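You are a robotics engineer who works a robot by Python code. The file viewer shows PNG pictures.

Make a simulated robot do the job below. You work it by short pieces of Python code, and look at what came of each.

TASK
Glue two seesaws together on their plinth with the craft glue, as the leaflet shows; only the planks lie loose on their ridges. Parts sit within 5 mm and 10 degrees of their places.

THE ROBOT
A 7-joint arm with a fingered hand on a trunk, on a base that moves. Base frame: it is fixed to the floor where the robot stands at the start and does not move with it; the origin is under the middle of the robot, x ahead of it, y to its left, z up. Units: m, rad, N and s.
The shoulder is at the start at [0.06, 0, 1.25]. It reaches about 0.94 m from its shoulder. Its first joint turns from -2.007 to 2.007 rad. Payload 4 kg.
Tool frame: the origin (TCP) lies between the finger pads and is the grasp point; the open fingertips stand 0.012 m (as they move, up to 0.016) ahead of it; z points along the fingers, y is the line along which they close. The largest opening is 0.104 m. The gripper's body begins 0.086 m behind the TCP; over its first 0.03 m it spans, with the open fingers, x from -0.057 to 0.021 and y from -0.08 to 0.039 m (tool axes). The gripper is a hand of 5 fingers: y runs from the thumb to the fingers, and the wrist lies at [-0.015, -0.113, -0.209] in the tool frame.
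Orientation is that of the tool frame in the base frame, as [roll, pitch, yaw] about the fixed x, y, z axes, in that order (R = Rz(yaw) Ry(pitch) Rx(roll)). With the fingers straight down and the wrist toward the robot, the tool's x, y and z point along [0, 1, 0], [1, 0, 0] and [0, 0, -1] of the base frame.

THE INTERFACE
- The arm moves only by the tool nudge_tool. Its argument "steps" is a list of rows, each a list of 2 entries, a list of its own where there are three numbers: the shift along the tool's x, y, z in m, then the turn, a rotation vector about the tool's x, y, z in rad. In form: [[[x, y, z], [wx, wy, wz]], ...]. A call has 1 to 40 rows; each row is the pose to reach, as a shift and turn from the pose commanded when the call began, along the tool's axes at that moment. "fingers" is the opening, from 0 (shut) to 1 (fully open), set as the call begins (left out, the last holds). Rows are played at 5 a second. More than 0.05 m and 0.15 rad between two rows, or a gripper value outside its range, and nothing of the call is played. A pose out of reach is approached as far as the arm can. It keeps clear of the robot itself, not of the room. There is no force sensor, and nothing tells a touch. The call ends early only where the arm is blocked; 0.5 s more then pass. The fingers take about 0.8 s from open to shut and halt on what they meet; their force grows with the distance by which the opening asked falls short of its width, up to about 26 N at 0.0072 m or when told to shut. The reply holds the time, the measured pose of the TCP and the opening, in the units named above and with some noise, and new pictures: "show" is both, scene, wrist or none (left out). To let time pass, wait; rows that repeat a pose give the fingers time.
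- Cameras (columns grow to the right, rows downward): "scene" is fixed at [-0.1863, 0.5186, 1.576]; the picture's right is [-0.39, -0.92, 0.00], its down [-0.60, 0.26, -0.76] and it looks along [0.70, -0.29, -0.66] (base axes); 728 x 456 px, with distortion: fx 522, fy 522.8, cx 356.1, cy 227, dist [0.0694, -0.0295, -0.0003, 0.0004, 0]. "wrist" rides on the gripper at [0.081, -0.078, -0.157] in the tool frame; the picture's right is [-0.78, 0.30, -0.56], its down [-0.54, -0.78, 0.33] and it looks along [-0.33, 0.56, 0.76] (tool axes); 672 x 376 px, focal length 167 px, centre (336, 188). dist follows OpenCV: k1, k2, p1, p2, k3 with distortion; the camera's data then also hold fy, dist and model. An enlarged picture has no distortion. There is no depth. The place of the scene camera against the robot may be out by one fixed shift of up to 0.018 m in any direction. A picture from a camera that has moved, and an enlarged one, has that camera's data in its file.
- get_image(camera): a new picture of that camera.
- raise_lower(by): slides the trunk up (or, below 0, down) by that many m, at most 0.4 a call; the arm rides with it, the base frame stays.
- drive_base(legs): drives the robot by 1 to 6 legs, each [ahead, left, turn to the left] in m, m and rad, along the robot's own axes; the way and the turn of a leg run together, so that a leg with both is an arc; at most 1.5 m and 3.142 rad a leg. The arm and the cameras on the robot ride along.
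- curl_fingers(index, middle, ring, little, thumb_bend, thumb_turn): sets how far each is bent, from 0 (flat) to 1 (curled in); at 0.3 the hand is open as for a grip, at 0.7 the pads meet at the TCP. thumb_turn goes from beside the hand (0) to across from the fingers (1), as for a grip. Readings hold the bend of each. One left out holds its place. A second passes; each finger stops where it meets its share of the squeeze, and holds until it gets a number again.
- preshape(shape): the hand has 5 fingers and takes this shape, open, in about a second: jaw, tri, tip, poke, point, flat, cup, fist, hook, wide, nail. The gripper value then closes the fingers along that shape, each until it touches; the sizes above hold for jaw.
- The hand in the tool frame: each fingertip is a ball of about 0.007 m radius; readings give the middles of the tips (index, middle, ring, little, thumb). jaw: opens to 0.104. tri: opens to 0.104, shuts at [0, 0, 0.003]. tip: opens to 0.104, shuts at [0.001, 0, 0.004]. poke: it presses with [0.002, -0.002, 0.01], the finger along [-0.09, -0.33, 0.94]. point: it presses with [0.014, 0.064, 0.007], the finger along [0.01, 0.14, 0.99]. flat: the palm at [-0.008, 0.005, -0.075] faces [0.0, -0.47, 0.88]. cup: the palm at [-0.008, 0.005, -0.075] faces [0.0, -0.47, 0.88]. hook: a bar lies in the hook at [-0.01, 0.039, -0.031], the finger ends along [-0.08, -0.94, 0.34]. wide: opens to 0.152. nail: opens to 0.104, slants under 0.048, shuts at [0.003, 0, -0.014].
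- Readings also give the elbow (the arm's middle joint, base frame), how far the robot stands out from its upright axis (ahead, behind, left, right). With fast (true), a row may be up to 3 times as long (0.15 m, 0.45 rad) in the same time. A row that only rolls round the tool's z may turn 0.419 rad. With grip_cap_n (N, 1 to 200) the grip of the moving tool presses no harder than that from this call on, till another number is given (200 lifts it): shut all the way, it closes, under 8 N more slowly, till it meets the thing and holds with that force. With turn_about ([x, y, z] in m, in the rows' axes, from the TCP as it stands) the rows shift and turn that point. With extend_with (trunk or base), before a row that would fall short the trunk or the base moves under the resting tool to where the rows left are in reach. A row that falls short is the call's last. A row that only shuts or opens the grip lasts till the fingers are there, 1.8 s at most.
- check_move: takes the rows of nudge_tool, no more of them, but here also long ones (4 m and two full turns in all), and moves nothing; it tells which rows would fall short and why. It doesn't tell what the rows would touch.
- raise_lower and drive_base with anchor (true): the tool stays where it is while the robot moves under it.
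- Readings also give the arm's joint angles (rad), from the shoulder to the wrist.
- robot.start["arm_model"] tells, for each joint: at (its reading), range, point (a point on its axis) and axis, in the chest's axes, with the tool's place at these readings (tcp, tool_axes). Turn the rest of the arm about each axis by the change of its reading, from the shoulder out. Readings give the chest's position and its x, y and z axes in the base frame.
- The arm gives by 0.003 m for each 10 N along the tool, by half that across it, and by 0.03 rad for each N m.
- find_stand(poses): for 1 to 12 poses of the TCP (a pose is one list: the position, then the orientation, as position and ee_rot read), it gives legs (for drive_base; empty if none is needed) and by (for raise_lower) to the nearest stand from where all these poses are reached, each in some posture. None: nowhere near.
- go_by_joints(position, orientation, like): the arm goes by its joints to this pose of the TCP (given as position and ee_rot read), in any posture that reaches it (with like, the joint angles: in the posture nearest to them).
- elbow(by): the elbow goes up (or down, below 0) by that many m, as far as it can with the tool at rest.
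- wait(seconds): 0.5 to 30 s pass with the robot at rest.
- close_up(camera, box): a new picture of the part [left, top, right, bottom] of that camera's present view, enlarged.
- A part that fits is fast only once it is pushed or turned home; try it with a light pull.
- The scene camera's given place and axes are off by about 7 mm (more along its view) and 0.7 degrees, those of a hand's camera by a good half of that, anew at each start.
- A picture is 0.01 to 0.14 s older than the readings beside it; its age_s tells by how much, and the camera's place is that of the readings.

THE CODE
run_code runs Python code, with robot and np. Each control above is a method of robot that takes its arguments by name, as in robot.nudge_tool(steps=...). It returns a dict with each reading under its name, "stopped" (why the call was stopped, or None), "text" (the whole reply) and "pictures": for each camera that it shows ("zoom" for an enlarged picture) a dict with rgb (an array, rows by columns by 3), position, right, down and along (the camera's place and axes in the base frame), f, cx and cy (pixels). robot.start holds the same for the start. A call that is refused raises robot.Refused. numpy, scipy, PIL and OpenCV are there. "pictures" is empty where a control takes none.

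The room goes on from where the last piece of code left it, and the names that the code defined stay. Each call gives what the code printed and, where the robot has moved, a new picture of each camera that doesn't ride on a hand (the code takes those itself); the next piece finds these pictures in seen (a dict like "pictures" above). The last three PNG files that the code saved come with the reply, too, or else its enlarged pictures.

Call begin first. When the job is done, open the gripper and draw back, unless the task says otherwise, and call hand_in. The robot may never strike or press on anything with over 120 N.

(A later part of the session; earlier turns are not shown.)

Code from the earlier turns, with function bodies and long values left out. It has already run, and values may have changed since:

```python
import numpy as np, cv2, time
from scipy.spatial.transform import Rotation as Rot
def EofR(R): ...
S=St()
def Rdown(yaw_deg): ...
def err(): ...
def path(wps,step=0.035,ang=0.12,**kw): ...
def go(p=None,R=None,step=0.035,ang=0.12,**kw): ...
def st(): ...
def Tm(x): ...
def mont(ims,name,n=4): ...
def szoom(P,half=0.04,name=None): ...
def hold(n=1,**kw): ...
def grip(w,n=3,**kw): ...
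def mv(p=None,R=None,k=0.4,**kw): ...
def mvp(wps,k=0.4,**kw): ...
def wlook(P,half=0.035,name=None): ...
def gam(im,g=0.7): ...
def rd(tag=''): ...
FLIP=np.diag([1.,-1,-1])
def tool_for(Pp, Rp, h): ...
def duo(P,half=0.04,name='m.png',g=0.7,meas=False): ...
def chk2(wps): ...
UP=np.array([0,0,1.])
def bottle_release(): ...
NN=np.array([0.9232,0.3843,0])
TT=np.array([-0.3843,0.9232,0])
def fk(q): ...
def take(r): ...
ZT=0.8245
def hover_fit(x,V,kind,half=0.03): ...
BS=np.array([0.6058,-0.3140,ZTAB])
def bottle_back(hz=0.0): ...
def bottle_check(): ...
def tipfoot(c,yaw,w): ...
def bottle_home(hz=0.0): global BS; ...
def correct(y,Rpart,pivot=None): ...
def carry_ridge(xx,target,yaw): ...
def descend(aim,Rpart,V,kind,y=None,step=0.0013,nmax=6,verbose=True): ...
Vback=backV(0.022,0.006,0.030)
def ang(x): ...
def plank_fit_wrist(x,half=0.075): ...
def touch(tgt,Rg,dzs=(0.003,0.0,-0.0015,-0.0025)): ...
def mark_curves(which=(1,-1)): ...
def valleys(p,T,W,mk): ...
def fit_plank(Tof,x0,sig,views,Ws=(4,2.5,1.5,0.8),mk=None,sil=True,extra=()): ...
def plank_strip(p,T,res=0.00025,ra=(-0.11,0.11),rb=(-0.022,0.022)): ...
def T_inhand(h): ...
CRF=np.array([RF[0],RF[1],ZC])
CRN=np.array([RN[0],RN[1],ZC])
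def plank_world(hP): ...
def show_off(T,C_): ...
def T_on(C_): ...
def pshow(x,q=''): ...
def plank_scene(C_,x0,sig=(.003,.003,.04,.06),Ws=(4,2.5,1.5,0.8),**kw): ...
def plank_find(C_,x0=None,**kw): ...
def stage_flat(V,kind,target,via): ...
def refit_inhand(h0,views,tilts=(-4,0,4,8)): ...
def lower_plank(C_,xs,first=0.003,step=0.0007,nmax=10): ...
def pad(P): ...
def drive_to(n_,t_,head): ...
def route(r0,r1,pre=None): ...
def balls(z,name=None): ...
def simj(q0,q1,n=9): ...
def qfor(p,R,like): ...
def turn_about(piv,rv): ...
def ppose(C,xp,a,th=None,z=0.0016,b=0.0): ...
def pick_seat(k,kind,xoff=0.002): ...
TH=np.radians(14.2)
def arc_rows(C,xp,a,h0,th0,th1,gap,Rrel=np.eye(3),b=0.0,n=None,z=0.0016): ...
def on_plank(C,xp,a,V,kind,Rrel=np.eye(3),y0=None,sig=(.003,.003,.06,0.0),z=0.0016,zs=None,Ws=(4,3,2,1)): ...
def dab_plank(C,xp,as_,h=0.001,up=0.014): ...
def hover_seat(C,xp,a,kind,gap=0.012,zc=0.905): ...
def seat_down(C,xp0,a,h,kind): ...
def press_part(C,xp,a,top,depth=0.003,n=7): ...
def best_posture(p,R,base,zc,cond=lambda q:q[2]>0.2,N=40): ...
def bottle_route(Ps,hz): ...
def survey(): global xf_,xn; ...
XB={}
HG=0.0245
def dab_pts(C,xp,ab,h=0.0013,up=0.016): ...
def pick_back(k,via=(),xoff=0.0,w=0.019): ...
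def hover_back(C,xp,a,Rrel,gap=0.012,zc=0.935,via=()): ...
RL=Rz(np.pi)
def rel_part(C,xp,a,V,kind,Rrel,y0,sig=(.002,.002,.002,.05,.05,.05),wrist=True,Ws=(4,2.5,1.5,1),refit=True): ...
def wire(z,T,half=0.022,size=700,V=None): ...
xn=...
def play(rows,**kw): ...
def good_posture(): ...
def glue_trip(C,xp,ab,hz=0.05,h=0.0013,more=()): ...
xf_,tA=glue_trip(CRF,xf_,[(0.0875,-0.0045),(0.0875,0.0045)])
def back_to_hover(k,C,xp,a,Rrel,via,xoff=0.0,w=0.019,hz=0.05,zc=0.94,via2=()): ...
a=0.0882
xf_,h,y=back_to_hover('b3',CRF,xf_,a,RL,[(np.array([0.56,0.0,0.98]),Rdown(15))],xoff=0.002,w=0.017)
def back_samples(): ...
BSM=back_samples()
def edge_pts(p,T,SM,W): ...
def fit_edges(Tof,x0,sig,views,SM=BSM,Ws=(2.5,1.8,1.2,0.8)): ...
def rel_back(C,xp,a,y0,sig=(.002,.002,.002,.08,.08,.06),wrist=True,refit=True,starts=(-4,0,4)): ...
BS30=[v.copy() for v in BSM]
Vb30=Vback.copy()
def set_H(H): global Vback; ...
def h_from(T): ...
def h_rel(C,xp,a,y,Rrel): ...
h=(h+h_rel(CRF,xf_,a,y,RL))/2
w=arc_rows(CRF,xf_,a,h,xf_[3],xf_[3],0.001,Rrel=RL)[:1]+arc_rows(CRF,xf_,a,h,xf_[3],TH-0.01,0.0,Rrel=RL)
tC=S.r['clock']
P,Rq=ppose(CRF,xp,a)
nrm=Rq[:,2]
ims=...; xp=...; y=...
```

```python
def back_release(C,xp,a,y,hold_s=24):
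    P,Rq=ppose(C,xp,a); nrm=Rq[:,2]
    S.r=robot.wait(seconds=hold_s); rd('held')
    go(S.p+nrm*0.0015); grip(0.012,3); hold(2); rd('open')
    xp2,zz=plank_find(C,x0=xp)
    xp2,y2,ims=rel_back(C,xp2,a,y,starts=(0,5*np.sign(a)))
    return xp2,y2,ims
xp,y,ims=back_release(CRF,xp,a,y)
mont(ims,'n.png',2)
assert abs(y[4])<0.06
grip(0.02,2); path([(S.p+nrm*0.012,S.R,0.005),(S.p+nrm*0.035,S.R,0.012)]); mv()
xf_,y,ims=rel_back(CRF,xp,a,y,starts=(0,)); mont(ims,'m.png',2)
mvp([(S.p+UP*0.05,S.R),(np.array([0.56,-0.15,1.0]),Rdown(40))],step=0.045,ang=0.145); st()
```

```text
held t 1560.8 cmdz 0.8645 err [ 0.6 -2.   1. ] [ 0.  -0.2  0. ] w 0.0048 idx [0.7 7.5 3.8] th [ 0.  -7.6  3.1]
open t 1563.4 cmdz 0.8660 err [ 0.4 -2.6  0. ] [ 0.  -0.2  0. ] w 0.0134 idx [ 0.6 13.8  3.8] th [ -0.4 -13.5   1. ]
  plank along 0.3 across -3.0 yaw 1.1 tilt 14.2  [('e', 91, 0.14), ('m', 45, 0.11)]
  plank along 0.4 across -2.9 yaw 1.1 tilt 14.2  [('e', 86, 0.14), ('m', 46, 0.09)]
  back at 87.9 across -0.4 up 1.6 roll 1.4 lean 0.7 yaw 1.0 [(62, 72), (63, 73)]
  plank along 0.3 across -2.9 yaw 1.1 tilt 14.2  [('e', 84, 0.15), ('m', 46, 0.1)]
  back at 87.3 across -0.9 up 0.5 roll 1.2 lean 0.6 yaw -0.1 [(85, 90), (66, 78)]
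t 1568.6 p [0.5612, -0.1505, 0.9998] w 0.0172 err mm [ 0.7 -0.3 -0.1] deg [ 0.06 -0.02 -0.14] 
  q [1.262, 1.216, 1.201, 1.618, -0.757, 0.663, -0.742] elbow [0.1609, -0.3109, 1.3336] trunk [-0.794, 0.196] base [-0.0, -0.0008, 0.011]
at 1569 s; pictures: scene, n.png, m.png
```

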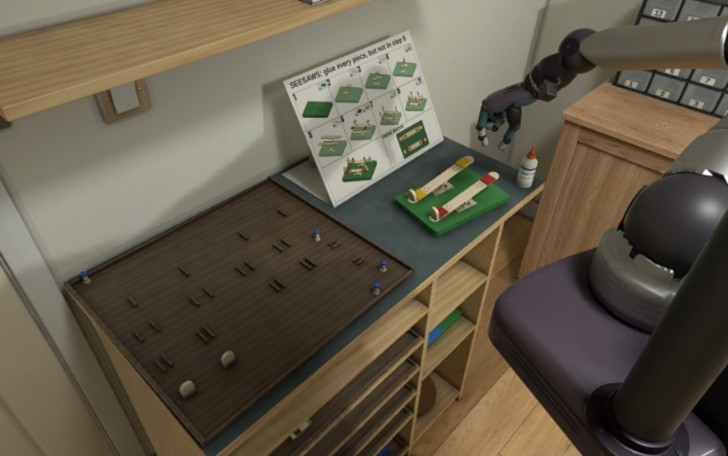

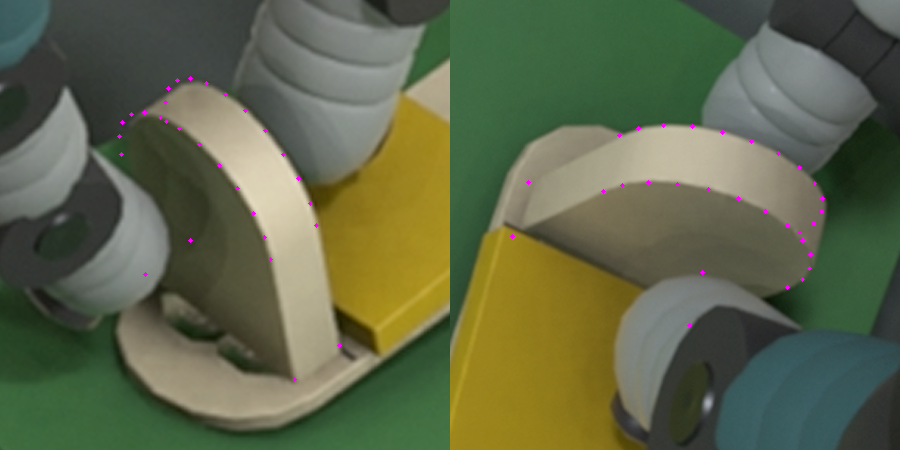

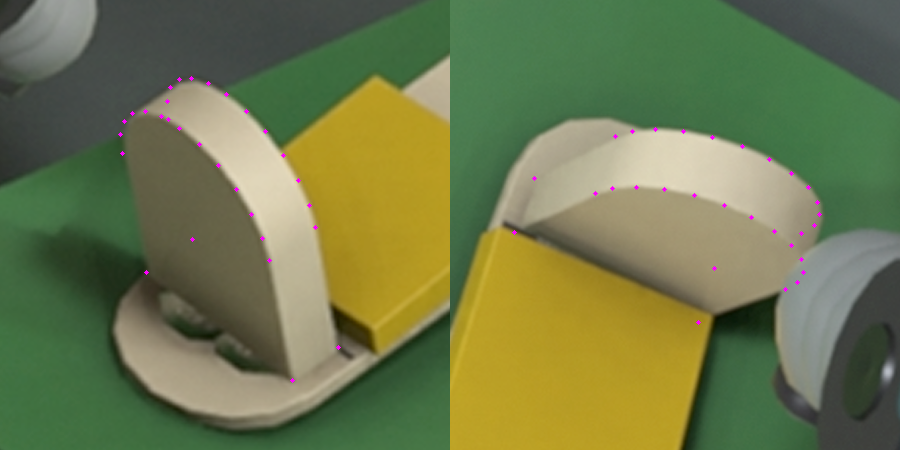

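```python
Rg_=Rdown(22.5); tgt=np.array([0.375,0.485,ZT+HG])
w=[(np.array([0.52,0.2,0.98]),Rg_),(tgt+UP*0.07,Rg_),(tgt+UP*0.03,Rg_,0.03)]
print(chk2(w)); mvp(w,step=0.048,ang=0.145,fingers=0.019/0.104); mv(); st()
XB['b2'],im1=hover_fit(np.array([0.375,0.485,ZT,0,0,np.radians(22.5)]),Vback,'wood')
tgt=np.array([0.345,0.557,ZT+HG]); mv(tgt+UP*0.03,Rg_); mv()
XB['b1'],im2=hover_fit(np.array([0.345,0.557,ZT,0,0,np.radians(22.5)]),Vback,'wood')
mont([im1,im2],'m.png',2); st()
mvp([(S.p+UP*0.06,Rg_),(np.array([0.52,0.2,0.98]),Rg_)],step=0.048); good_posture()
```

```text
every row is in reach
t 1573.5 p [0.3743, 0.4869, 0.8782] w 0.0172 err mm [-0.2  0.7 -0.3] deg [-0.    0.06  0.13] 
  q [-1.527, 1.164, -0.614, 1.583, 0.429, 0.08, 0.564] elbow [0.0682, 0.3211, 1.3513] trunk [-0.794, 0.196] base [-0.0, -0.0008, 0.011]
fit [0.378  0.4826 0.8245] 22.7 [(49, 0.04)] moved [ 3.  -2.4]
fit [0.3476 0.5546 0.8245] 21.7 [(45, 0.03)] moved [ 2.6 -2.4]
t 1575.0 p [0.3453, 0.5578, 0.878] w 0.0172 err mm [ 0.   0.3 -0.4] deg [-0.01  0.03 -0.05] 
  q [-1.665, 1.306, -0.77, 1.358, 0.539, 0.3, 0.663] elbow [0.0237, 0.3356, 1.3075] trunk [-0.794, 0.196] base [-0.0, -0.0008, 0.011]
q [ 1.2   0.84  0.81  1.69 -0.56  0.3  -0.23]
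at 1582 s; pictures: scene, m.png
```

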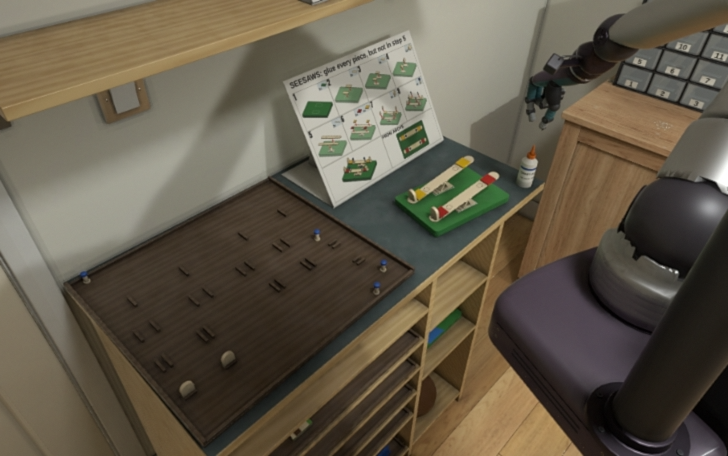

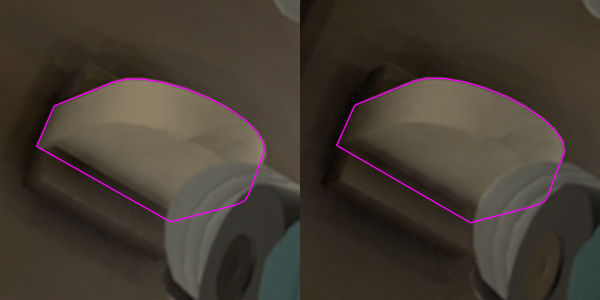

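```python
def good_posture():
    mvp([([S.p[0],S.p[1],max(S.p[2],0.98)],S.R),([0.56,-0.25,1.03],Rdown(0))],step=0.045,ang=0.14)
    qn=np.array(S.r['joint angles']); print('q',qn.round(2))
    if not(qn[4]<-1.2 and qn[5]<-0.2):
        q1,ok=qfor(S.p,S.R,[0.48,0.71,-0.18,1.68,-1.93,-0.48,1.53]); assert ok
        c=np.array(S.r['chest position'])
        zmin=min(fk(qn*(1-s)+q1*s)[0][2]+c[2] for s in np.linspace(0,1,11)); print('flip, lowest z',zmin); assert zmin>0.975
        r=robot.go_by_joints(position=[float(v) for v in S.p],orientation=[float(v) for v in EofR(S.R)],like=[float(v) for v in q1]); take(r); st()
good_posture()
RR=np.eye(3); h0=np.array([0,0,-0.023,0,0,np.pi/2]); tgt=XB['b2'][:3]+[0,0,HG]
pt,Rt=tool_for(*ppose(CRF,xf_,-0.088),h0)
w=[(np.array([0.52,0.2,0.98]),Rg_),(tgt+UP*0.06,Rg_),(tgt,Rg_),(tgt+UP*0.1,Rg_),(np.array([0.55,0.1,0.96]),Rdown(-20)),(pt+UP*0.04,Rt)]+[v[:2] for v in arc_rows(CRF,xf_,-0.088,h0,TH,-TH-0.15,0,n=4)]
t=chk2(w); print(t); assert t.startswith('every')
xf_,tA=glue_trip(CRF,xf_,[(-0.0880,-0.0045),(-0.0880,0.0045)],hz=0.06)
```

```text
q [ 1.19  0.84  0.81  1.68 -0.56  0.3  -0.22]
flip, lowest z 1.0153578620654855
t 1585.0 p [0.5591, -0.2496, 1.0307] w 0.0172 err mm [0. 0. 0.] deg [0. 0. 0.] 
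  q [0.436, 0.686, -0.244, 1.682, -1.925, -0.517, 1.552] elbow [0.2635, -0.0927, 1.488] trunk [-0.794, 0.196] base [-0.0, -0.0008, 0.011]
every row is in reach
bottle [ 0.6021 -0.3086] [(70, 0.22), (76, 0.3), (71, 0.1)]
bottle [ 0.6035 -0.3106] [(61, 0.28), (70, 0.29), (71, 0.07)]
edge gap 0.03447553403367537
  plank along 0.2 across -3.0 yaw 1.1 tilt 14.2  [('e', 91, 0.15), ('m', 47, 0.12)]
t 1595.4 p [0.5326, -0.3332, 0.8667] w 0.062 err mm [-1.9 -0.3  0.2] deg [ 0.04 -0.11  0.09] 
  q [1.189, 1.602, 0.3, 1.491, -0.867, -1.243, 1.361] elbow [0.1933, -0.3206, 1.2054] trunk [-0.794, 0.196] base [-0.0, -0.0008, 0.011]
shut t 1600.2 cmdz 0.8605 err [ 0.2 -0.2  0.7] [ 0.  -0.1  0.1] w 0.0315 idx [ 8.3 20.5  3.8] th [ -0.2 -25.3   2.4]
t 1607.5 p [0.7022, -0.1896, 0.9728] w 0.0313 err mm [ 0.1 -0.2 -0.1] deg [-0.02  0.07 -0.01] 
  q [0.396, 1.243, -0.347, 1.267, -1.223, -1.365, -0.398] elbow [0.3695, -0.123, 1.3278] trunk [-0.794, 0.196] base [-0.0, -0.0008, 0.011]
tip in tool [71.3 -1.6 -6.4] [2.8 0.4] [(70, 0.18), (75, 0.15), (54, 0.14), (67, 0.15)] tip world [ 0.6644 -0.1774  0.9133]
  plank along 0.2 across -3.0 yaw 1.1 tilt 14.2  [('e', 90, 0.14), ('m', 46, 0.12)]
 t 1610.7 cmdz 0.9647 err [ 0.1 -1.   0.3] [ 0.   0.1 -0. ] w 0.0324 idx [ 9.1 22.3  4.6] th [  1.7 -24.2   3.2]
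at 1611 s; pictures: scene, n.png, m.png
```

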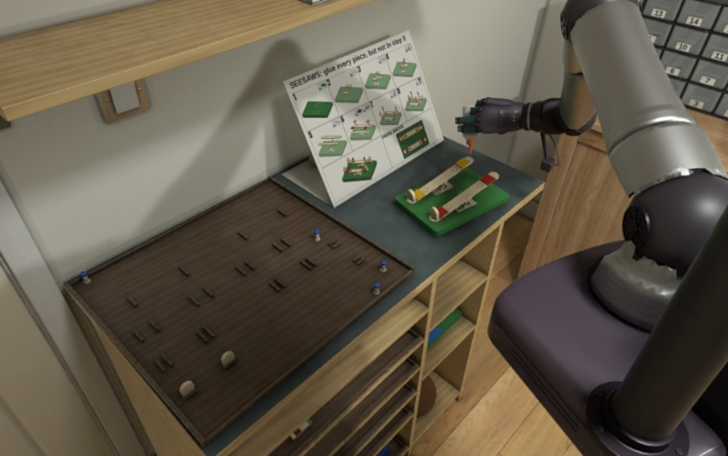

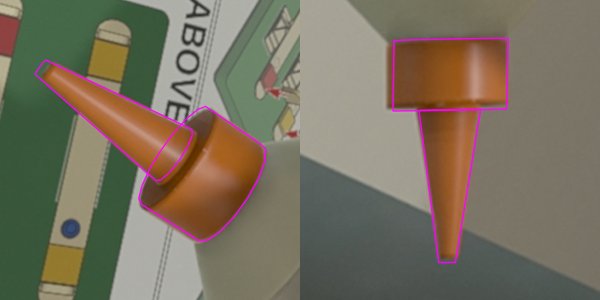

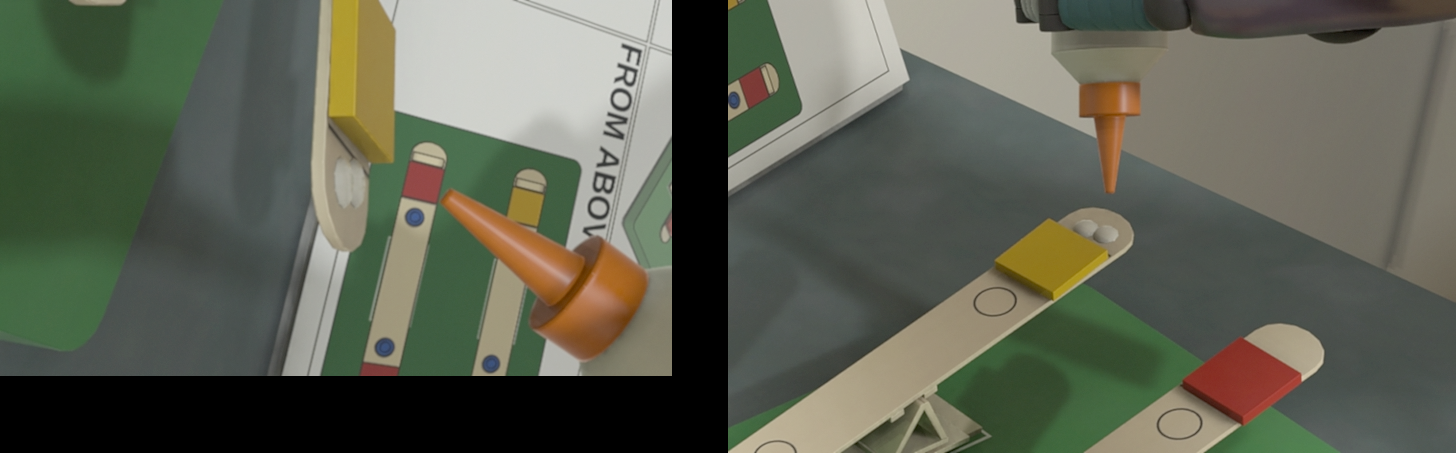

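```python
def bottle_home(hz=0.0):
    global BS
    sh=np.clip(0.037-(NN@BS-0.403),-0.003,0.005)*NN+np.clip(0.2*(-0.523-TT@BS),-0.002,0.002)*TT
    S.bgrasp=(S.bgrasp[0]+sh,S.bgrasp[1]); BS=BS+sh-0.001*NN
    z=bottle_back(hz); bottle_release(); return z
def back_to_hover(k,C,xp,a,Rrel,via,via2,hz=0.06,zc=0.955):
    z=bottle_home(hz=hz); xb_,imb=bottle_check()
    S.r=robot.preshape(shape='tip')
    xp,zs=plank_find(C,x0=xp)
    im=pick_back(k,via=via)
    P,Rq=ppose(C,xp,a); pt,Rt=tool_for(P+Rq[:,2]*0.012,Rq@Rrel,[0.001,0.002,-0.023,0.08,0,np.pi/2])
    mvp([(np.array([S.p[0],S.p[1],0.93]),S.R)]+list(via2)+[(np.array([pt[0],pt[1],max(zc,pt[2]+0.015)]),Rt),(pt,Rt,0.018)],step=0.045,ang=0.145); mv(); rd()
    xp2,y,ims=rel_back(C,xp,a,[0,0,0.012,0,0,0],starts=(-8,-4,0,4,8))
    mont(ims+[imb,im],'m.png',4)
    return xp,y
a=-0.088
xf_,y=back_to_hover('b2',CRF,xf_,a,RR,[(np.array([0.54,0.0,0.99]),Rdown(15)),(np.array([0.5,0.25,0.97]),Rg_)],[(np.array([0.55,0.1,0.96]),Rdown(-20))])
print('open',S.r['clock']-tA); st(); duo(ppose(CRF,xf_,-0.07)[0]+UP*0.015,0.05,'n.png');
```

```text
0.002 t 1618.8 cmdz 0.8625 err [ 1.1 -0.5  0.1] [-0.2  0.1 -0.1] w 0.0314 idx [ 9.2 21.6  3.6] th [ -0.1 -23.9   2.6]
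-0.001 t 1619.3 cmdz 0.8595 err [ 0.7 -1.8  1.2] [-0.1  0.1 -0.2] w 0.0288 idx [ 7.9 21.9  5.3] th [ -0.1 -23.9   2.6]
-0.003 t 1619.8 cmdz 0.8575 err [ 2.1 -1.7  1.1] [-0.1 -0.  -0.2] w 0.0288 idx [ 7.9 21.9  5.3] th [  1.1 -24.3   3. ]
-0.005 t 1620.5 cmdz 0.8555 err [ 1.8 -1.   3.5] [-0.2 -0.3 -0.1] w 0.0289 idx [ 7.9 21.9  5.3] th [  1.4 -24.1   2.9]
bottle(scene) [ 0.6072 -0.3126] [(59, 0.34), (48, 0.21), (67, 0.09)]
  plank along 2.1 across -3.0 yaw 0.5 tilt 14.0  [('e', 92, 0.14), ('m', 47, 0.1)]
fit [0.3775 0.4836 0.8245] 22.9 [(54, 0.06)] moved [-0.4  1. ]
shut t 1637.4 cmdz 0.8490 err [-0.5 -1.3  0.6] [-0.1 -0.2 -0. ] w 0.0 idx [1.5 6.7 5. ] th [-0.4 -8.2  2.1]
up t 1638.7 cmdz 0.8890 err [-0.7 -0.4 -0.2] [-0.1 -0.1  0.1] w 0.0 idx [1.5 6.7 5. ] th [-0.4 -8.2  2.1]
Traceback (most recent call last):
  File "code238", line 17, in <module>
    xf_,y=back_to_hover('b2',CRF,xf_,a,RR,[(np.array([0.54,0.0,0.99]),Rdown(15)),(np.array([0.5,0.25,0.97]),Rg_)],[(np.array([0.55,0.1,0.96]),Rdown(-20))])
          ~~~~~~~~~~~~~^^^^^^^^^^^^^^^^^^^^^^^^^^^^^^^^^^^^^^^^^^^^^^^^^^^^^^^^^^^^^^^^^^^^^^^^^^^^^^^^^^^^^^^^^^^^^^^^^^^^^^^^^^^^^^^^^^^^^^^^^^^^^^^^^^^^
  File "code238", line 10, in back_to_hover
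    im=pick_back(k,via=via)
  File "code217", line 11, in pick_back
    assert S.r['gripper_width']>0.001
           ^^^^^^^^^^^^^^^^^^^^^^^^^^
AssertionError
at 1639 s; pictures: scene, 2121_zoom.png, 2123_zoom.png, 2126_zoom.png
```

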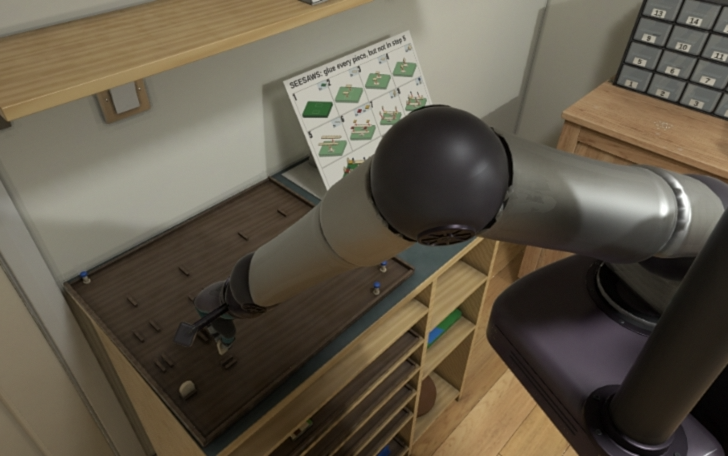

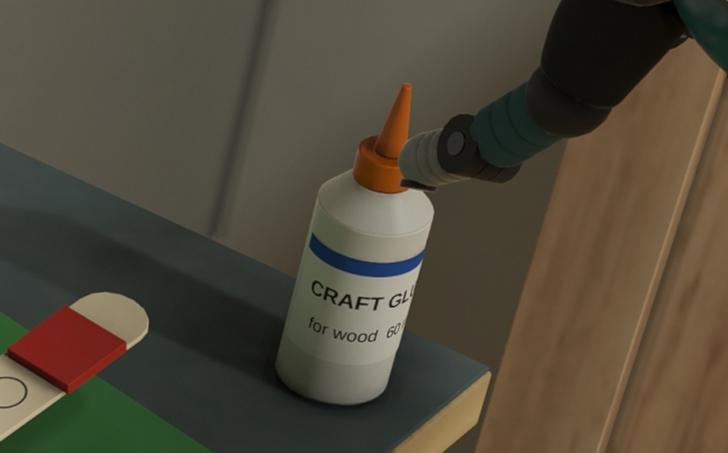

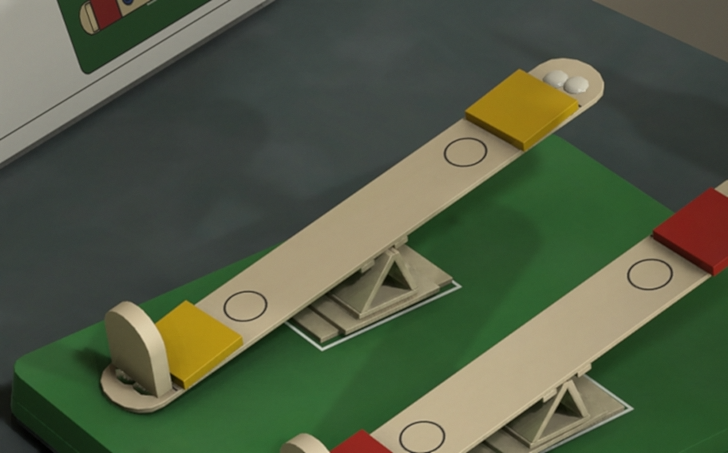

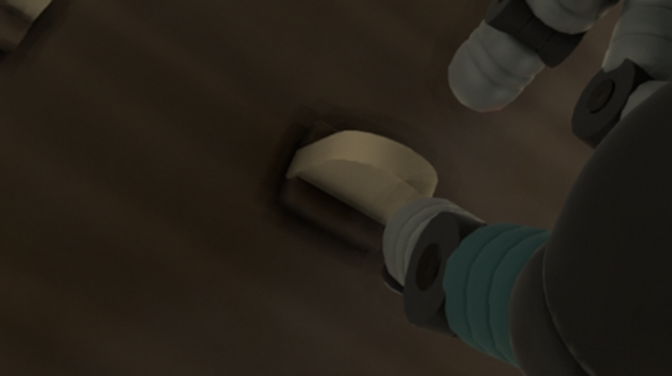

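```python
zw=wlook(S.p-UP*0.01,0.03); zs=szoom(S.p-UP*0.01,0.03)
best=None
for l in (-12,-6,0,6,12):
    hh,q=fit_edges(T_inhand,[0,0.001+0.02*np.radians(l),-0.023,np.radians(l),0,np.pi/2],(.002,.002,.002,.08,.08,.08),[zw,zs]); s_=sum(v[0] for v in q)
    if best is None or s_>best[0]: best=(s_,hh,q)
_,hh,q=best; print((hh[:3]*1000).round(1),np.degrees(hh[3:]).round(1),q)
mont([wire(zs,T_inhand(hh),size=450),wire(zw,T_inhand(hh),size=450)],'m.png',2)
```

```text
[  2.7   5.1 -22.5] [ 9.5 -3.1 94.6] [(50, 56), (49, 69)]
at 1639 s; pictures: m.png
```

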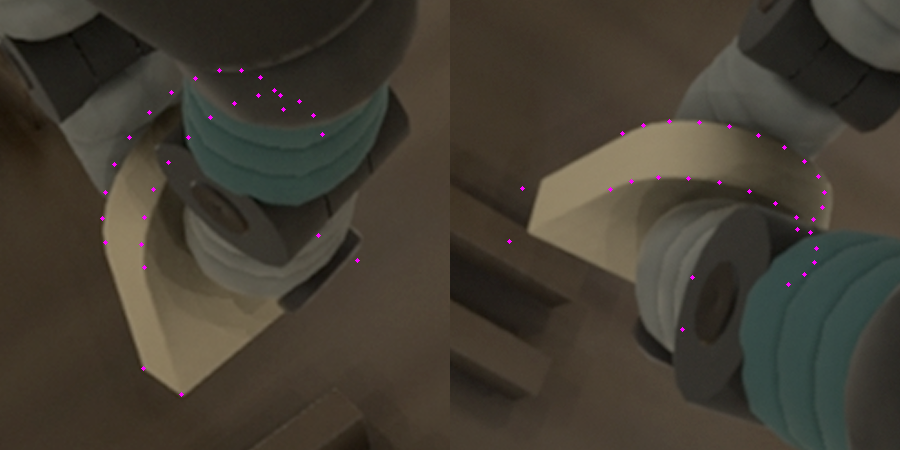

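```python
def carry_back(C,xp,a,Rrel,hh,via2,zc=0.955):
    P,Rq=ppose(C,xp,a); pt,Rt=tool_for(P+Rq[:,2]*0.012,Rq@Rrel,hh)
    mvp([(np.array([S.p[0],S.p[1],0.93]),S.R)]+list(via2)+[(np.array([pt[0],pt[1],max(zc,pt[2]+0.015)]),Rt),(pt,Rt,0.018)],step=0.045,ang=0.145); mv(); rd()
    xp2,y,ims=rel_back(C,xp,a,[0,0,0.012,0,0,0],starts=(-8,-4,0,4,8))
    mont(ims,'m.png',4); return y
xf_=np.array([0.0021,-0.003,np.radians(0.5),np.radians(14.1)])
y=carry_back(CRF,xf_,a,RR,[0.002,0.004,-0.0225,np.radians(8),0,np.radians(92)],[(np.array([0.55,0.1,0.96]),Rdown(-20))])
print('open',S.r['clock']-tA); st(); duo(ppose(CRF,xf_,-0.07)[0]+UP*0.015,0.05,'n.png');
```

```text
t 1643.9 cmdz 0.9226 err [ 0.1 -0.1  0.1] [-0.1 -0.   0.1] w 0.0 idx [1.5 6.7 5. ] th [ 1.5 -9.3  2.6]
Traceback (most recent call last):
  File "code240", line 4, in carry_back
    xp2,y,ims=rel_back(C,xp,a,[0,0,0.012,0,0,0],starts=(-8,-4,0,4,8))
              ~~~~~~~~^^^^^^^^^^^^^^^^^^^^^^^^^^^^^^^^^^^^^^^^^^^^^^^
  File "code231", line 40, in rel_back
    if refit: xp,q=fit_plank(T_on(C),xp,(.003,.003,.04,.05),[zs],Ws=(5,3,1.5,0.8)); pshow(xp,q)
                   ~~~~~~~~~^^^^^^^^^^^^^^^^^^^^^^^^^^^^^^^^^^^^^^^^^^^^^^^^^^^^^^
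  File "code111", line 38, in fit_plank
    so=least_squares(res,(x-x0)[fr]/sig[fr]); x[fr]=x0[fr]+so.x*sig[fr]
  File "code111", line 37, in res
    d=np.concatenate(d)/(0.25*max(1,W/1.2)); return np.r_[np.sign(d)*np.sqrt(np.log1p(d*d))*0.5,y]
      ~~~~~~~~~~~~~~^^^
ValueError: need at least one array to concatenate
at 1644 s; pictures: scene, 2135_zoom.png
```

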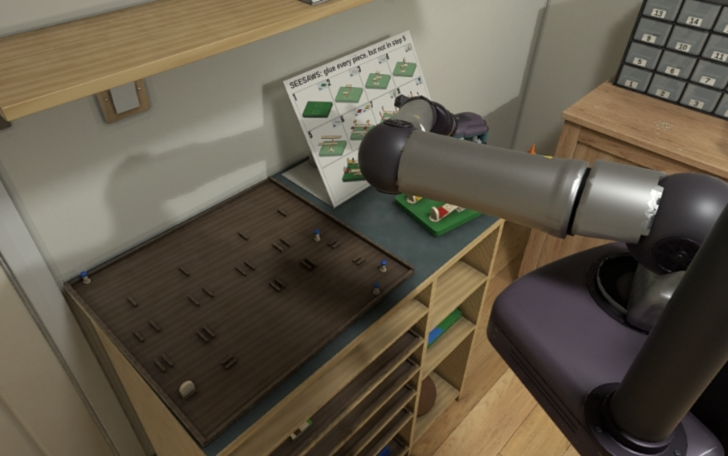

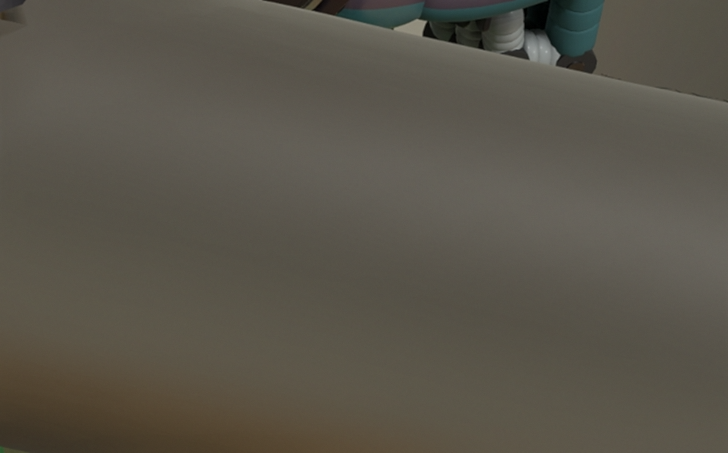

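```python
st(); p0,R0=S.p.copy(),S.R.copy()
r=robot.elbow(by=0.2); take(r); st()
mv(p0,R0); 
xp2,y,ims=rel_back(CRF,xf_,a,[0,0,0.012,0,0,0],starts=(-8,-4,0,4,8))
mont(ims,'m.png',4); print('open',S.r['clock']-tA)
```

```text
t 1643.9 p [0.6604, -0.1687, 0.9227] w 0.0 err mm [ 0.1 -0.1  0.1] deg [-0.06 -0.04  0.12] 
  q [-0.613, 1.642, -1.244, 1.25, 0.407, 0.717, 1.478] elbow [0.3462, 0.2054, 1.1877] trunk [-0.794, 0.196] base [-0.0, -0.0008, 0.011]
t 1646.4 p [0.6608, -0.169, 0.9227] w 0.0 err mm [0. 0. 0.] deg [0. 0. 0.] 
  q [-0.009, 1.194, -0.009, 1.248, -1.3, 1.061, 2.344] elbow [0.3876, 0.0075, 1.3406] trunk [-0.794, 0.196] base [-0.0, -0.0008, 0.011]
  plank along 2.1 across -3.0 yaw 0.5 tilt 14.0  [('e', 73, 0.09), ('m', 48, 0.13)]
  back at -89.2 across 1.2 up 10.2 roll -0.3 lean 2.6 yaw -0.3 [(68, 73), (52, 64)]
open 36.799999999999955
at 1648 s; pictures: scene, m.png
```

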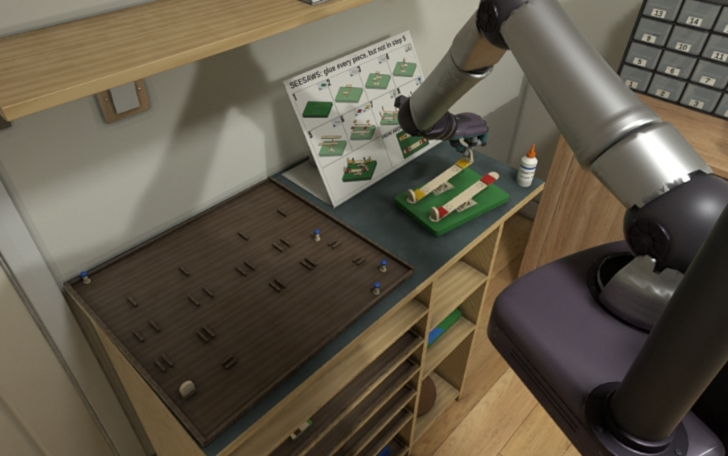

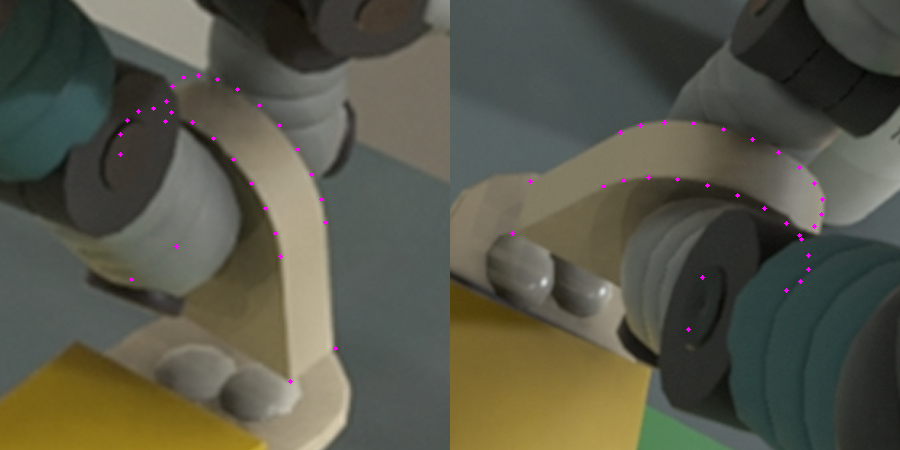

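```python
def arc2(C,x0,x1,a,h,gap,Rrel,n=None):
    n=n or max(1,int(np.ceil(abs(x1[3]-x0[3])/np.radians(2.2)))); w=[]
    for s in np.linspace(0,1,n+1):
        P,Rq=ppose(C,np.array(x0)*(1-s)+np.array(x1)*s,a,z=0.0016+gap); w.append((*tool_for(P,Rq@Rrel,h),0.006))
    return w
h=h_rel(CRF,xf_,a,y,RR); print((h[:3]*1000).round(1),np.degrees(h[3:]).round(1))
path(arc_rows(CRF,xf_,a,h,xf_[3],xf_[3],0.004,Rrel=RR)[:1]); hold(1); rd()
xp2,y,ims=rel_back(CRF,xf_,a,[0,0,0.004,0,0,0])
mont(ims,'n.png',2)
assert abs(y[0])<0.002 and abs(y[1])<0.002 and np.abs(y[3:]).max()<0.07
h=(h+h_rel(CRF,xf_,a,y,RR))/2
xm=np.array([0.001,xf_[1]+0.0005,0.0,0.0])
w=arc2(CRF,xf_,xm,a,h,0.0,RR); print(chk2([v[:2] for v in w+arc2(CRF,xm,xm*[0,1,1,1]+[0,0,0,-TH],a,h,0.0,RR)]))
path(w); rd('level'); tC=S.r['clock']; print('open',tC-tA)
xp,y,ims=rel_back(CRF,xm,a,[0,0,0.0,0,0,0])
mont(ims,'m.png',2)
```

```text
[  0.6   2.6 -24.3] [ 5.5 -0.4 91.6]
 t 1648.9 cmdz 0.9161 err [-1.7 -0.1 -0.4] [ 0.   0.  -0.2] w 0.0 idx [1.5 6.7 5. ] th [ 1.5 -9.3  2.6]
  plank along 2.1 across -3.0 yaw 0.4 tilt 14.1  [('e', 72, 0.08), ('m', 47, 0.12)]
  back at -88.4 across -0.1 up 3.8 roll -0.4 lean -0.6 yaw 2.3 [(70, 73), (60, 67)]
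every row is in reach
level t 1651.1 cmdz 0.8917 err [-0.8 -0.2  0.7] [ 0.1 -0.  -0.1] w 0.0 idx [1.5 6.7 5. ] th [ 1.5 -9.3  2.6]
open 40.399999999999864
  plank along 0.8 across -2.9 yaw -0.2 tilt 0.3  [('e', 83, 0.12), ('m', 45, 0.1)]
  back at -87.9 across -0.2 up 0.6 roll -0.7 lean 0.3 yaw 1.5 [(58, 62), (52, 60)]
at 1651 s; pictures: scene, n.png, m.png
```

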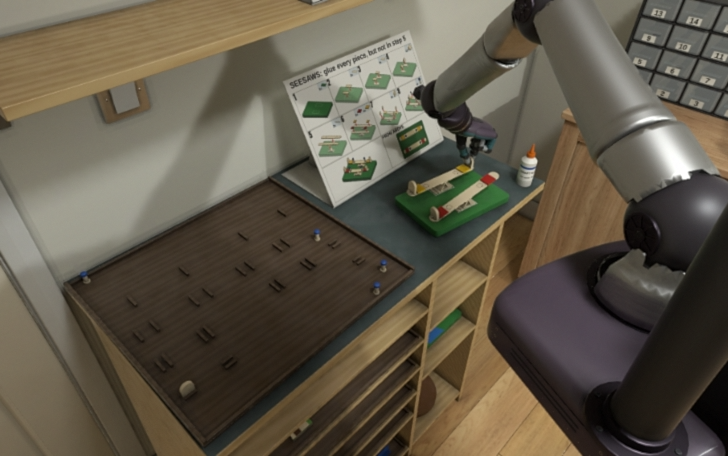

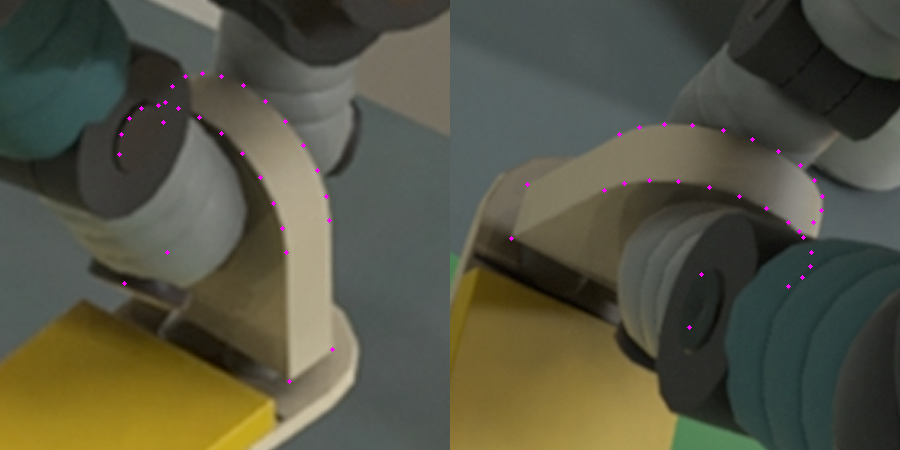

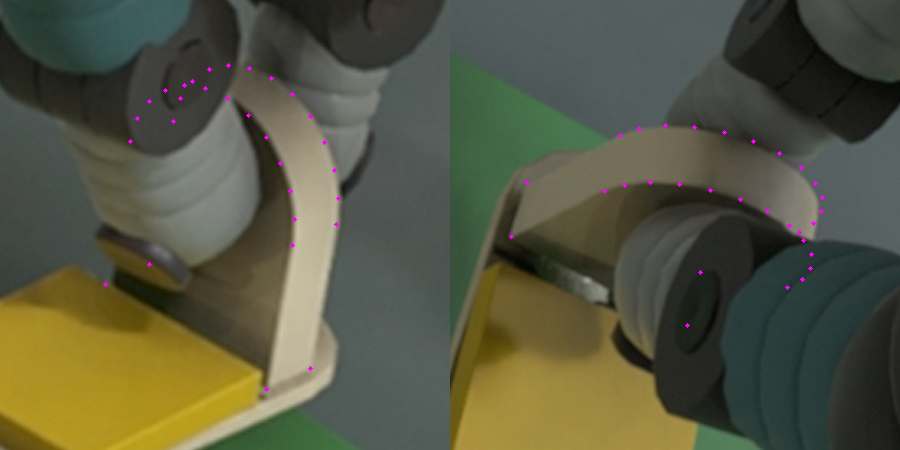

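```python
xe=np.array([0.0,xm[1],0.0,-TH+0.005])
path(arc2(CRF,xm,xe,a,h,0.0,RR)[1:]); rd('down')
xp,y,ims=rel_back(CRF,xe,a,[0,0,0.0005,0,0,0]); mont(ims,'n.png',2)
P,Rq=ppose(CRF,xp,a); nrm=Rq[:,2]
if np.abs(y[3:5]).max()>0.035: turn_about(P+Rq@y[:3],-Rq@np.array([y[3],y[4],0])*0.8)
for i in range(3):
    go(S.p-nrm*0.0011); hold(1); rd(i); xp,y,ims=rel_back(CRF,xp,a,y*[1,1,1,0.5,0.5,1],starts=(0,))
    if err()[0]@nrm>1.8: break
mont(ims,'m.png',2)
```

```text
down t 1652.8 cmdz 0.8702 err [-0.4 -1.5  0.9] [-0.  -0.  -0.2] w 0.0 idx [1.5 6.7 5. ] th [ 1.5 -9.3  2.6]
  plank along -0.6 across -3.3 yaw -0.7 tilt -13.5  [('e', 88, 0.1), ('m', 41, 0.1)]
  back at -87.9 across 0.3 up -0.9 roll -0.1 lean -0.5 yaw 1.3 [(34, 54), (59, 62)]
0 t 1654.3 cmdz 0.8691 err [-1.5 -1.9  1.6] [-0.  -0.  -0.2] w 0.0 idx [1.4 7.1 5.4] th [ 1.5 -9.3  2.6]
  plank along -0.8 across -3.5 yaw -0.8 tilt -14.0  [('e', 87, 0.16), ('m', 41, 0.1)]
  back at -87.8 across 0.5 up -1.0 roll 0.7 lean 0.1 yaw 1.8 [(32, 53), (61, 66)]
at 1654 s; pictures: scene, n.png, m.png
```

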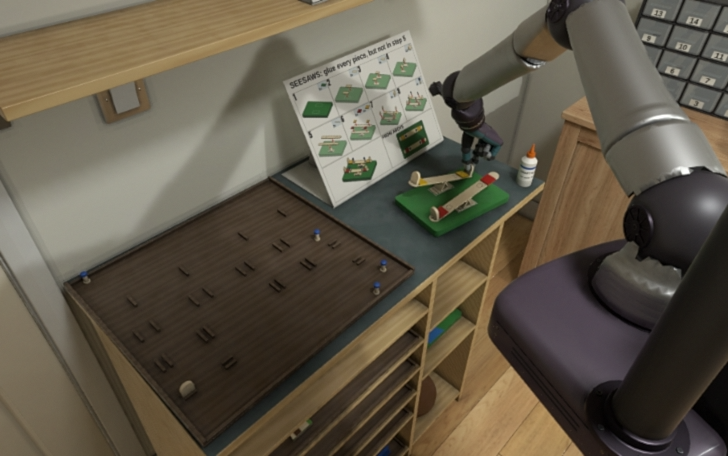

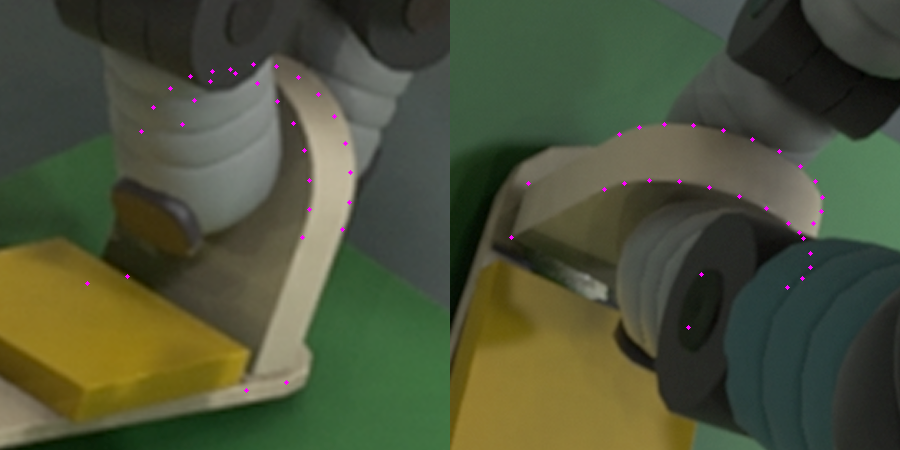

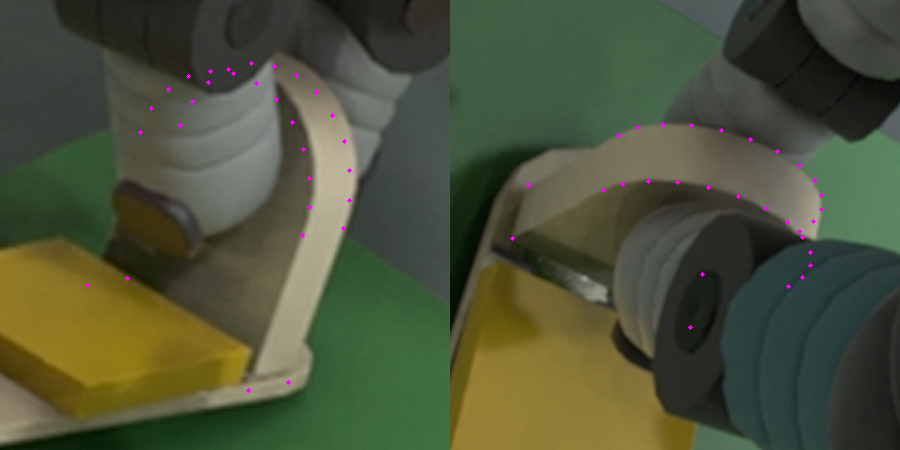

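```python
go(S.p-nrm*0.0013); hold(1); rd()
xp,y,ims=back_release(CRF,xp,a,y)
zz=szoom(ppose(CRF,xp,-0.04)[0],0.06)
mont(ims+[gam(zz['rgb'])],'m.png',2)
```

```text
t 1655.0 cmdz 0.8678 err [-1.5 -1.8  2.5] [-0.1 -0.2 -0.3] w 0.0 idx [1.4 7.1 5.4] th [ 1.5 -9.3  2.6]
held t 1679.0 cmdz 0.8678 err [-0.7  0.1  0.8] [-0.1 -0.2 -0.3] w 0.0017 idx [2.1 5.6 3.6] th [ 0.8 -9.9  3. ]
open t 1681.8 cmdz 0.8693 err [-0.7  1.  -0.5] [-0.  -0.  -0.2] w 0.0135 idx [ 1.2 13.1  3.9] th [ -0.1 -13.7   3.2]
  plank along -2.0 across -4.0 yaw -0.7 tilt -13.7  [('e', 91, 0.1), ('m', 41, 0.1)]
  plank along -2.1 across -3.9 yaw -0.6 tilt -13.7  [('e', 87, 0.11), ('m', 41, 0.1)]
  back at -87.8 across 0.6 up 0.2 roll 0.3 lean -0.5 yaw 0.2 [(58, 59), (67, 68)]
at 1682 s; pictures: scene, m.png
```

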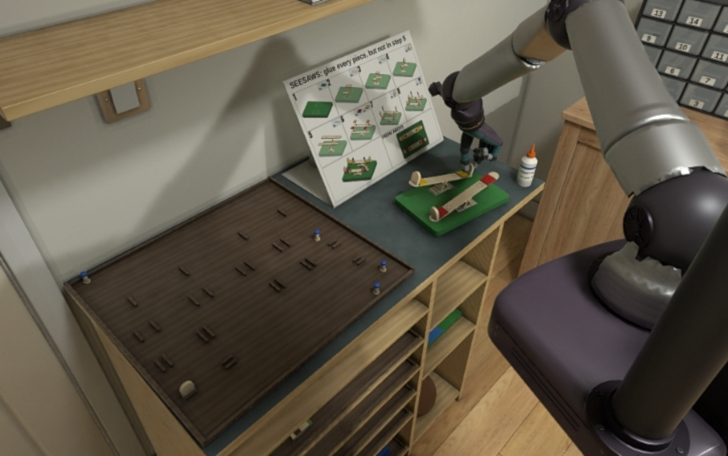

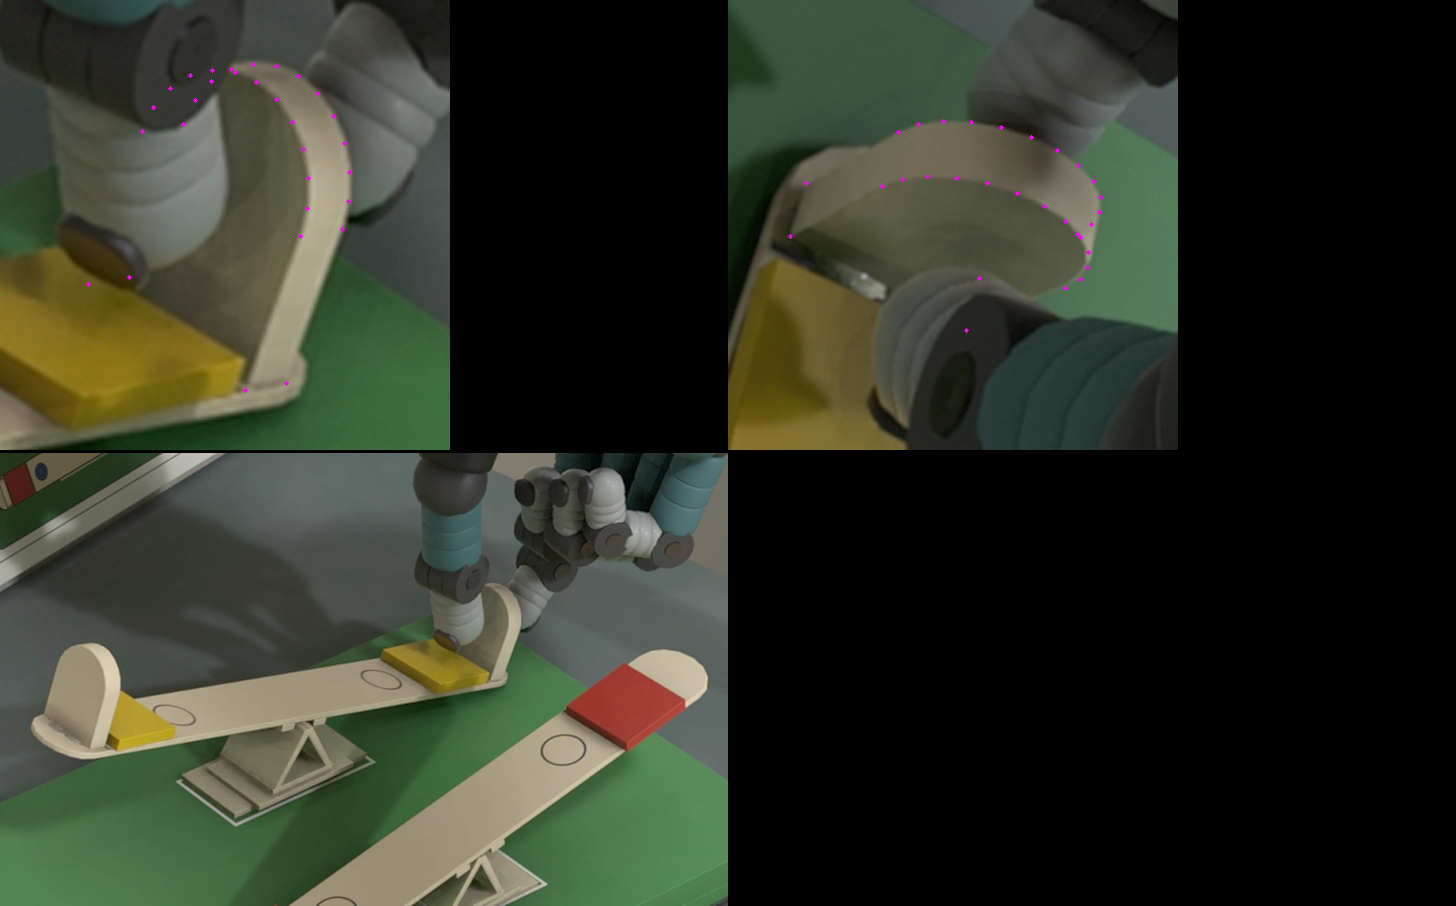

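```python
grip(0.02,2); path([(S.p+nrm*0.012,S.R,0.005),(S.p+nrm*0.035,S.R,0.012)]); mv()
xf_,y,ims=rel_back(CRF,xp,a,y,starts=(0,))
mvp([(S.p+UP*0.06,S.R),(np.array([0.58,-0.2,1.01]),Rdown(-30))],step=0.045,ang=0.145); st()
good_posture(); xn,zs=plank_find(CRN,x0=xn)
xn,tA=glue_trip(CRN,xn,[(-0.0878,-0.0045),(-0.0878,0.0045)],hz=0.07)
```

```text
plank along -2.1 across -3.9 yaw -0.6 tilt -13.7  [('e', 85, 0.11), ('m', 41, 0.09)]
  back at -88.7 across -0.1 up -0.3 roll 0.1 lean -0.0 yaw 0.5 [(72, 76), (69, 77)]
t 1686.8 p [0.5801, -0.2009, 1.0079] w 0.0199 err mm [ 0.1 -0.5 -1.3] deg [0.01 0.02 0.06] 
  q [0.595, 0.688, 0.279, 1.78, -1.421, 0.237, 1.436] elbow [0.2475, -0.1221, 1.484] trunk [-0.794, 0.196] base [-0.0, -0.0008, 0.011]
q [ 1.32  0.98  1.04  1.68 -1.03  0.43  0.11]
flip, lowest z 0.990610618327219
t 1691.3 p [0.5589, -0.2496, 1.0306] w 0.0199 err mm [0. 0. 0.] deg [0. 0. 0.] 
  q [0.443, 0.689, -0.234, 1.677, -1.939, -0.517, 1.56] elbow [0.263, -0.092, 1.4833] trunk [-0.794, 0.196] base [-0.0, -0.0008, 0.011]
  plank along 0.4 across -0.6 yaw -0.3 tilt 14.6  [('e', 100, 0.09), ('m', 48, 0.11)]
bottle [ 0.6072 -0.3109] [(70, 0.19), (75, 0.17), (70, 0.16)]
bottle [ 0.6072 -0.3126] [(60, 0.34), (70, 0.26), (74, 0.1)]
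edge gap 0.03770759894518
  plank along 0.4 across -0.6 yaw -0.3 tilt 14.6  [('e', 100, 0.09), ('m', 47, 0.1)]
t 1702.2 p [0.5419, -0.3352, 0.8681] w 0.0635 err mm [ 1.  -0.2  1. ] deg [0.   0.02 0.05] 
  q [1.176, 1.599, 0.309, 1.478, -0.853, -1.227, 1.363] elbow [0.1981, -0.3228, 1.203] trunk [-0.794, 0.196] base [-0.0, -0.0008, 0.011]
shut t 1707.1 cmdz 0.8603 err [-0.7 -0.5  0.1] [-0.   0.1  0.1] w 0.0305 idx [ 7.9 20.9  4.6] th [  0.  -25.1   2.4]
t 1714.7 p [0.6222, -0.2037, 0.9718] w 0.0295 err mm [ 0.8 -0.5 -1. ] deg [-0.11  0.07 -0.06] 
  q [0.463, 1.162, -0.367, 1.506, -1.279, -1.475, -0.555] elbow [0.3491, -0.1366, 1.3534] trunk [-0.794, 0.196] base [-0.0, -0.0008, 0.011]
tip in tool [71.8 -2.3 -6.4] [ 4.7 -0.6] [(69, 0.33), (76, 0.05), (78, 0.55), (67, 0.08)] tip world [ 0.5834 -0.1918  0.9125]
  plank along 0.4 across -0.6 yaw -0.3 tilt 14.6  [('e', 100, 0.08), ('m', 47, 0.11)]
 t 1717.7 cmdz 0.9658 err [ 0.3  0.7 -0.3] [-0.2  0.3 -0.1] w 0.0295 idx [ 9.3 21.1  4.2] th [  0.4 -23.9   2.1]
at 1718 s; pictures: scene, n.png, m.png
```

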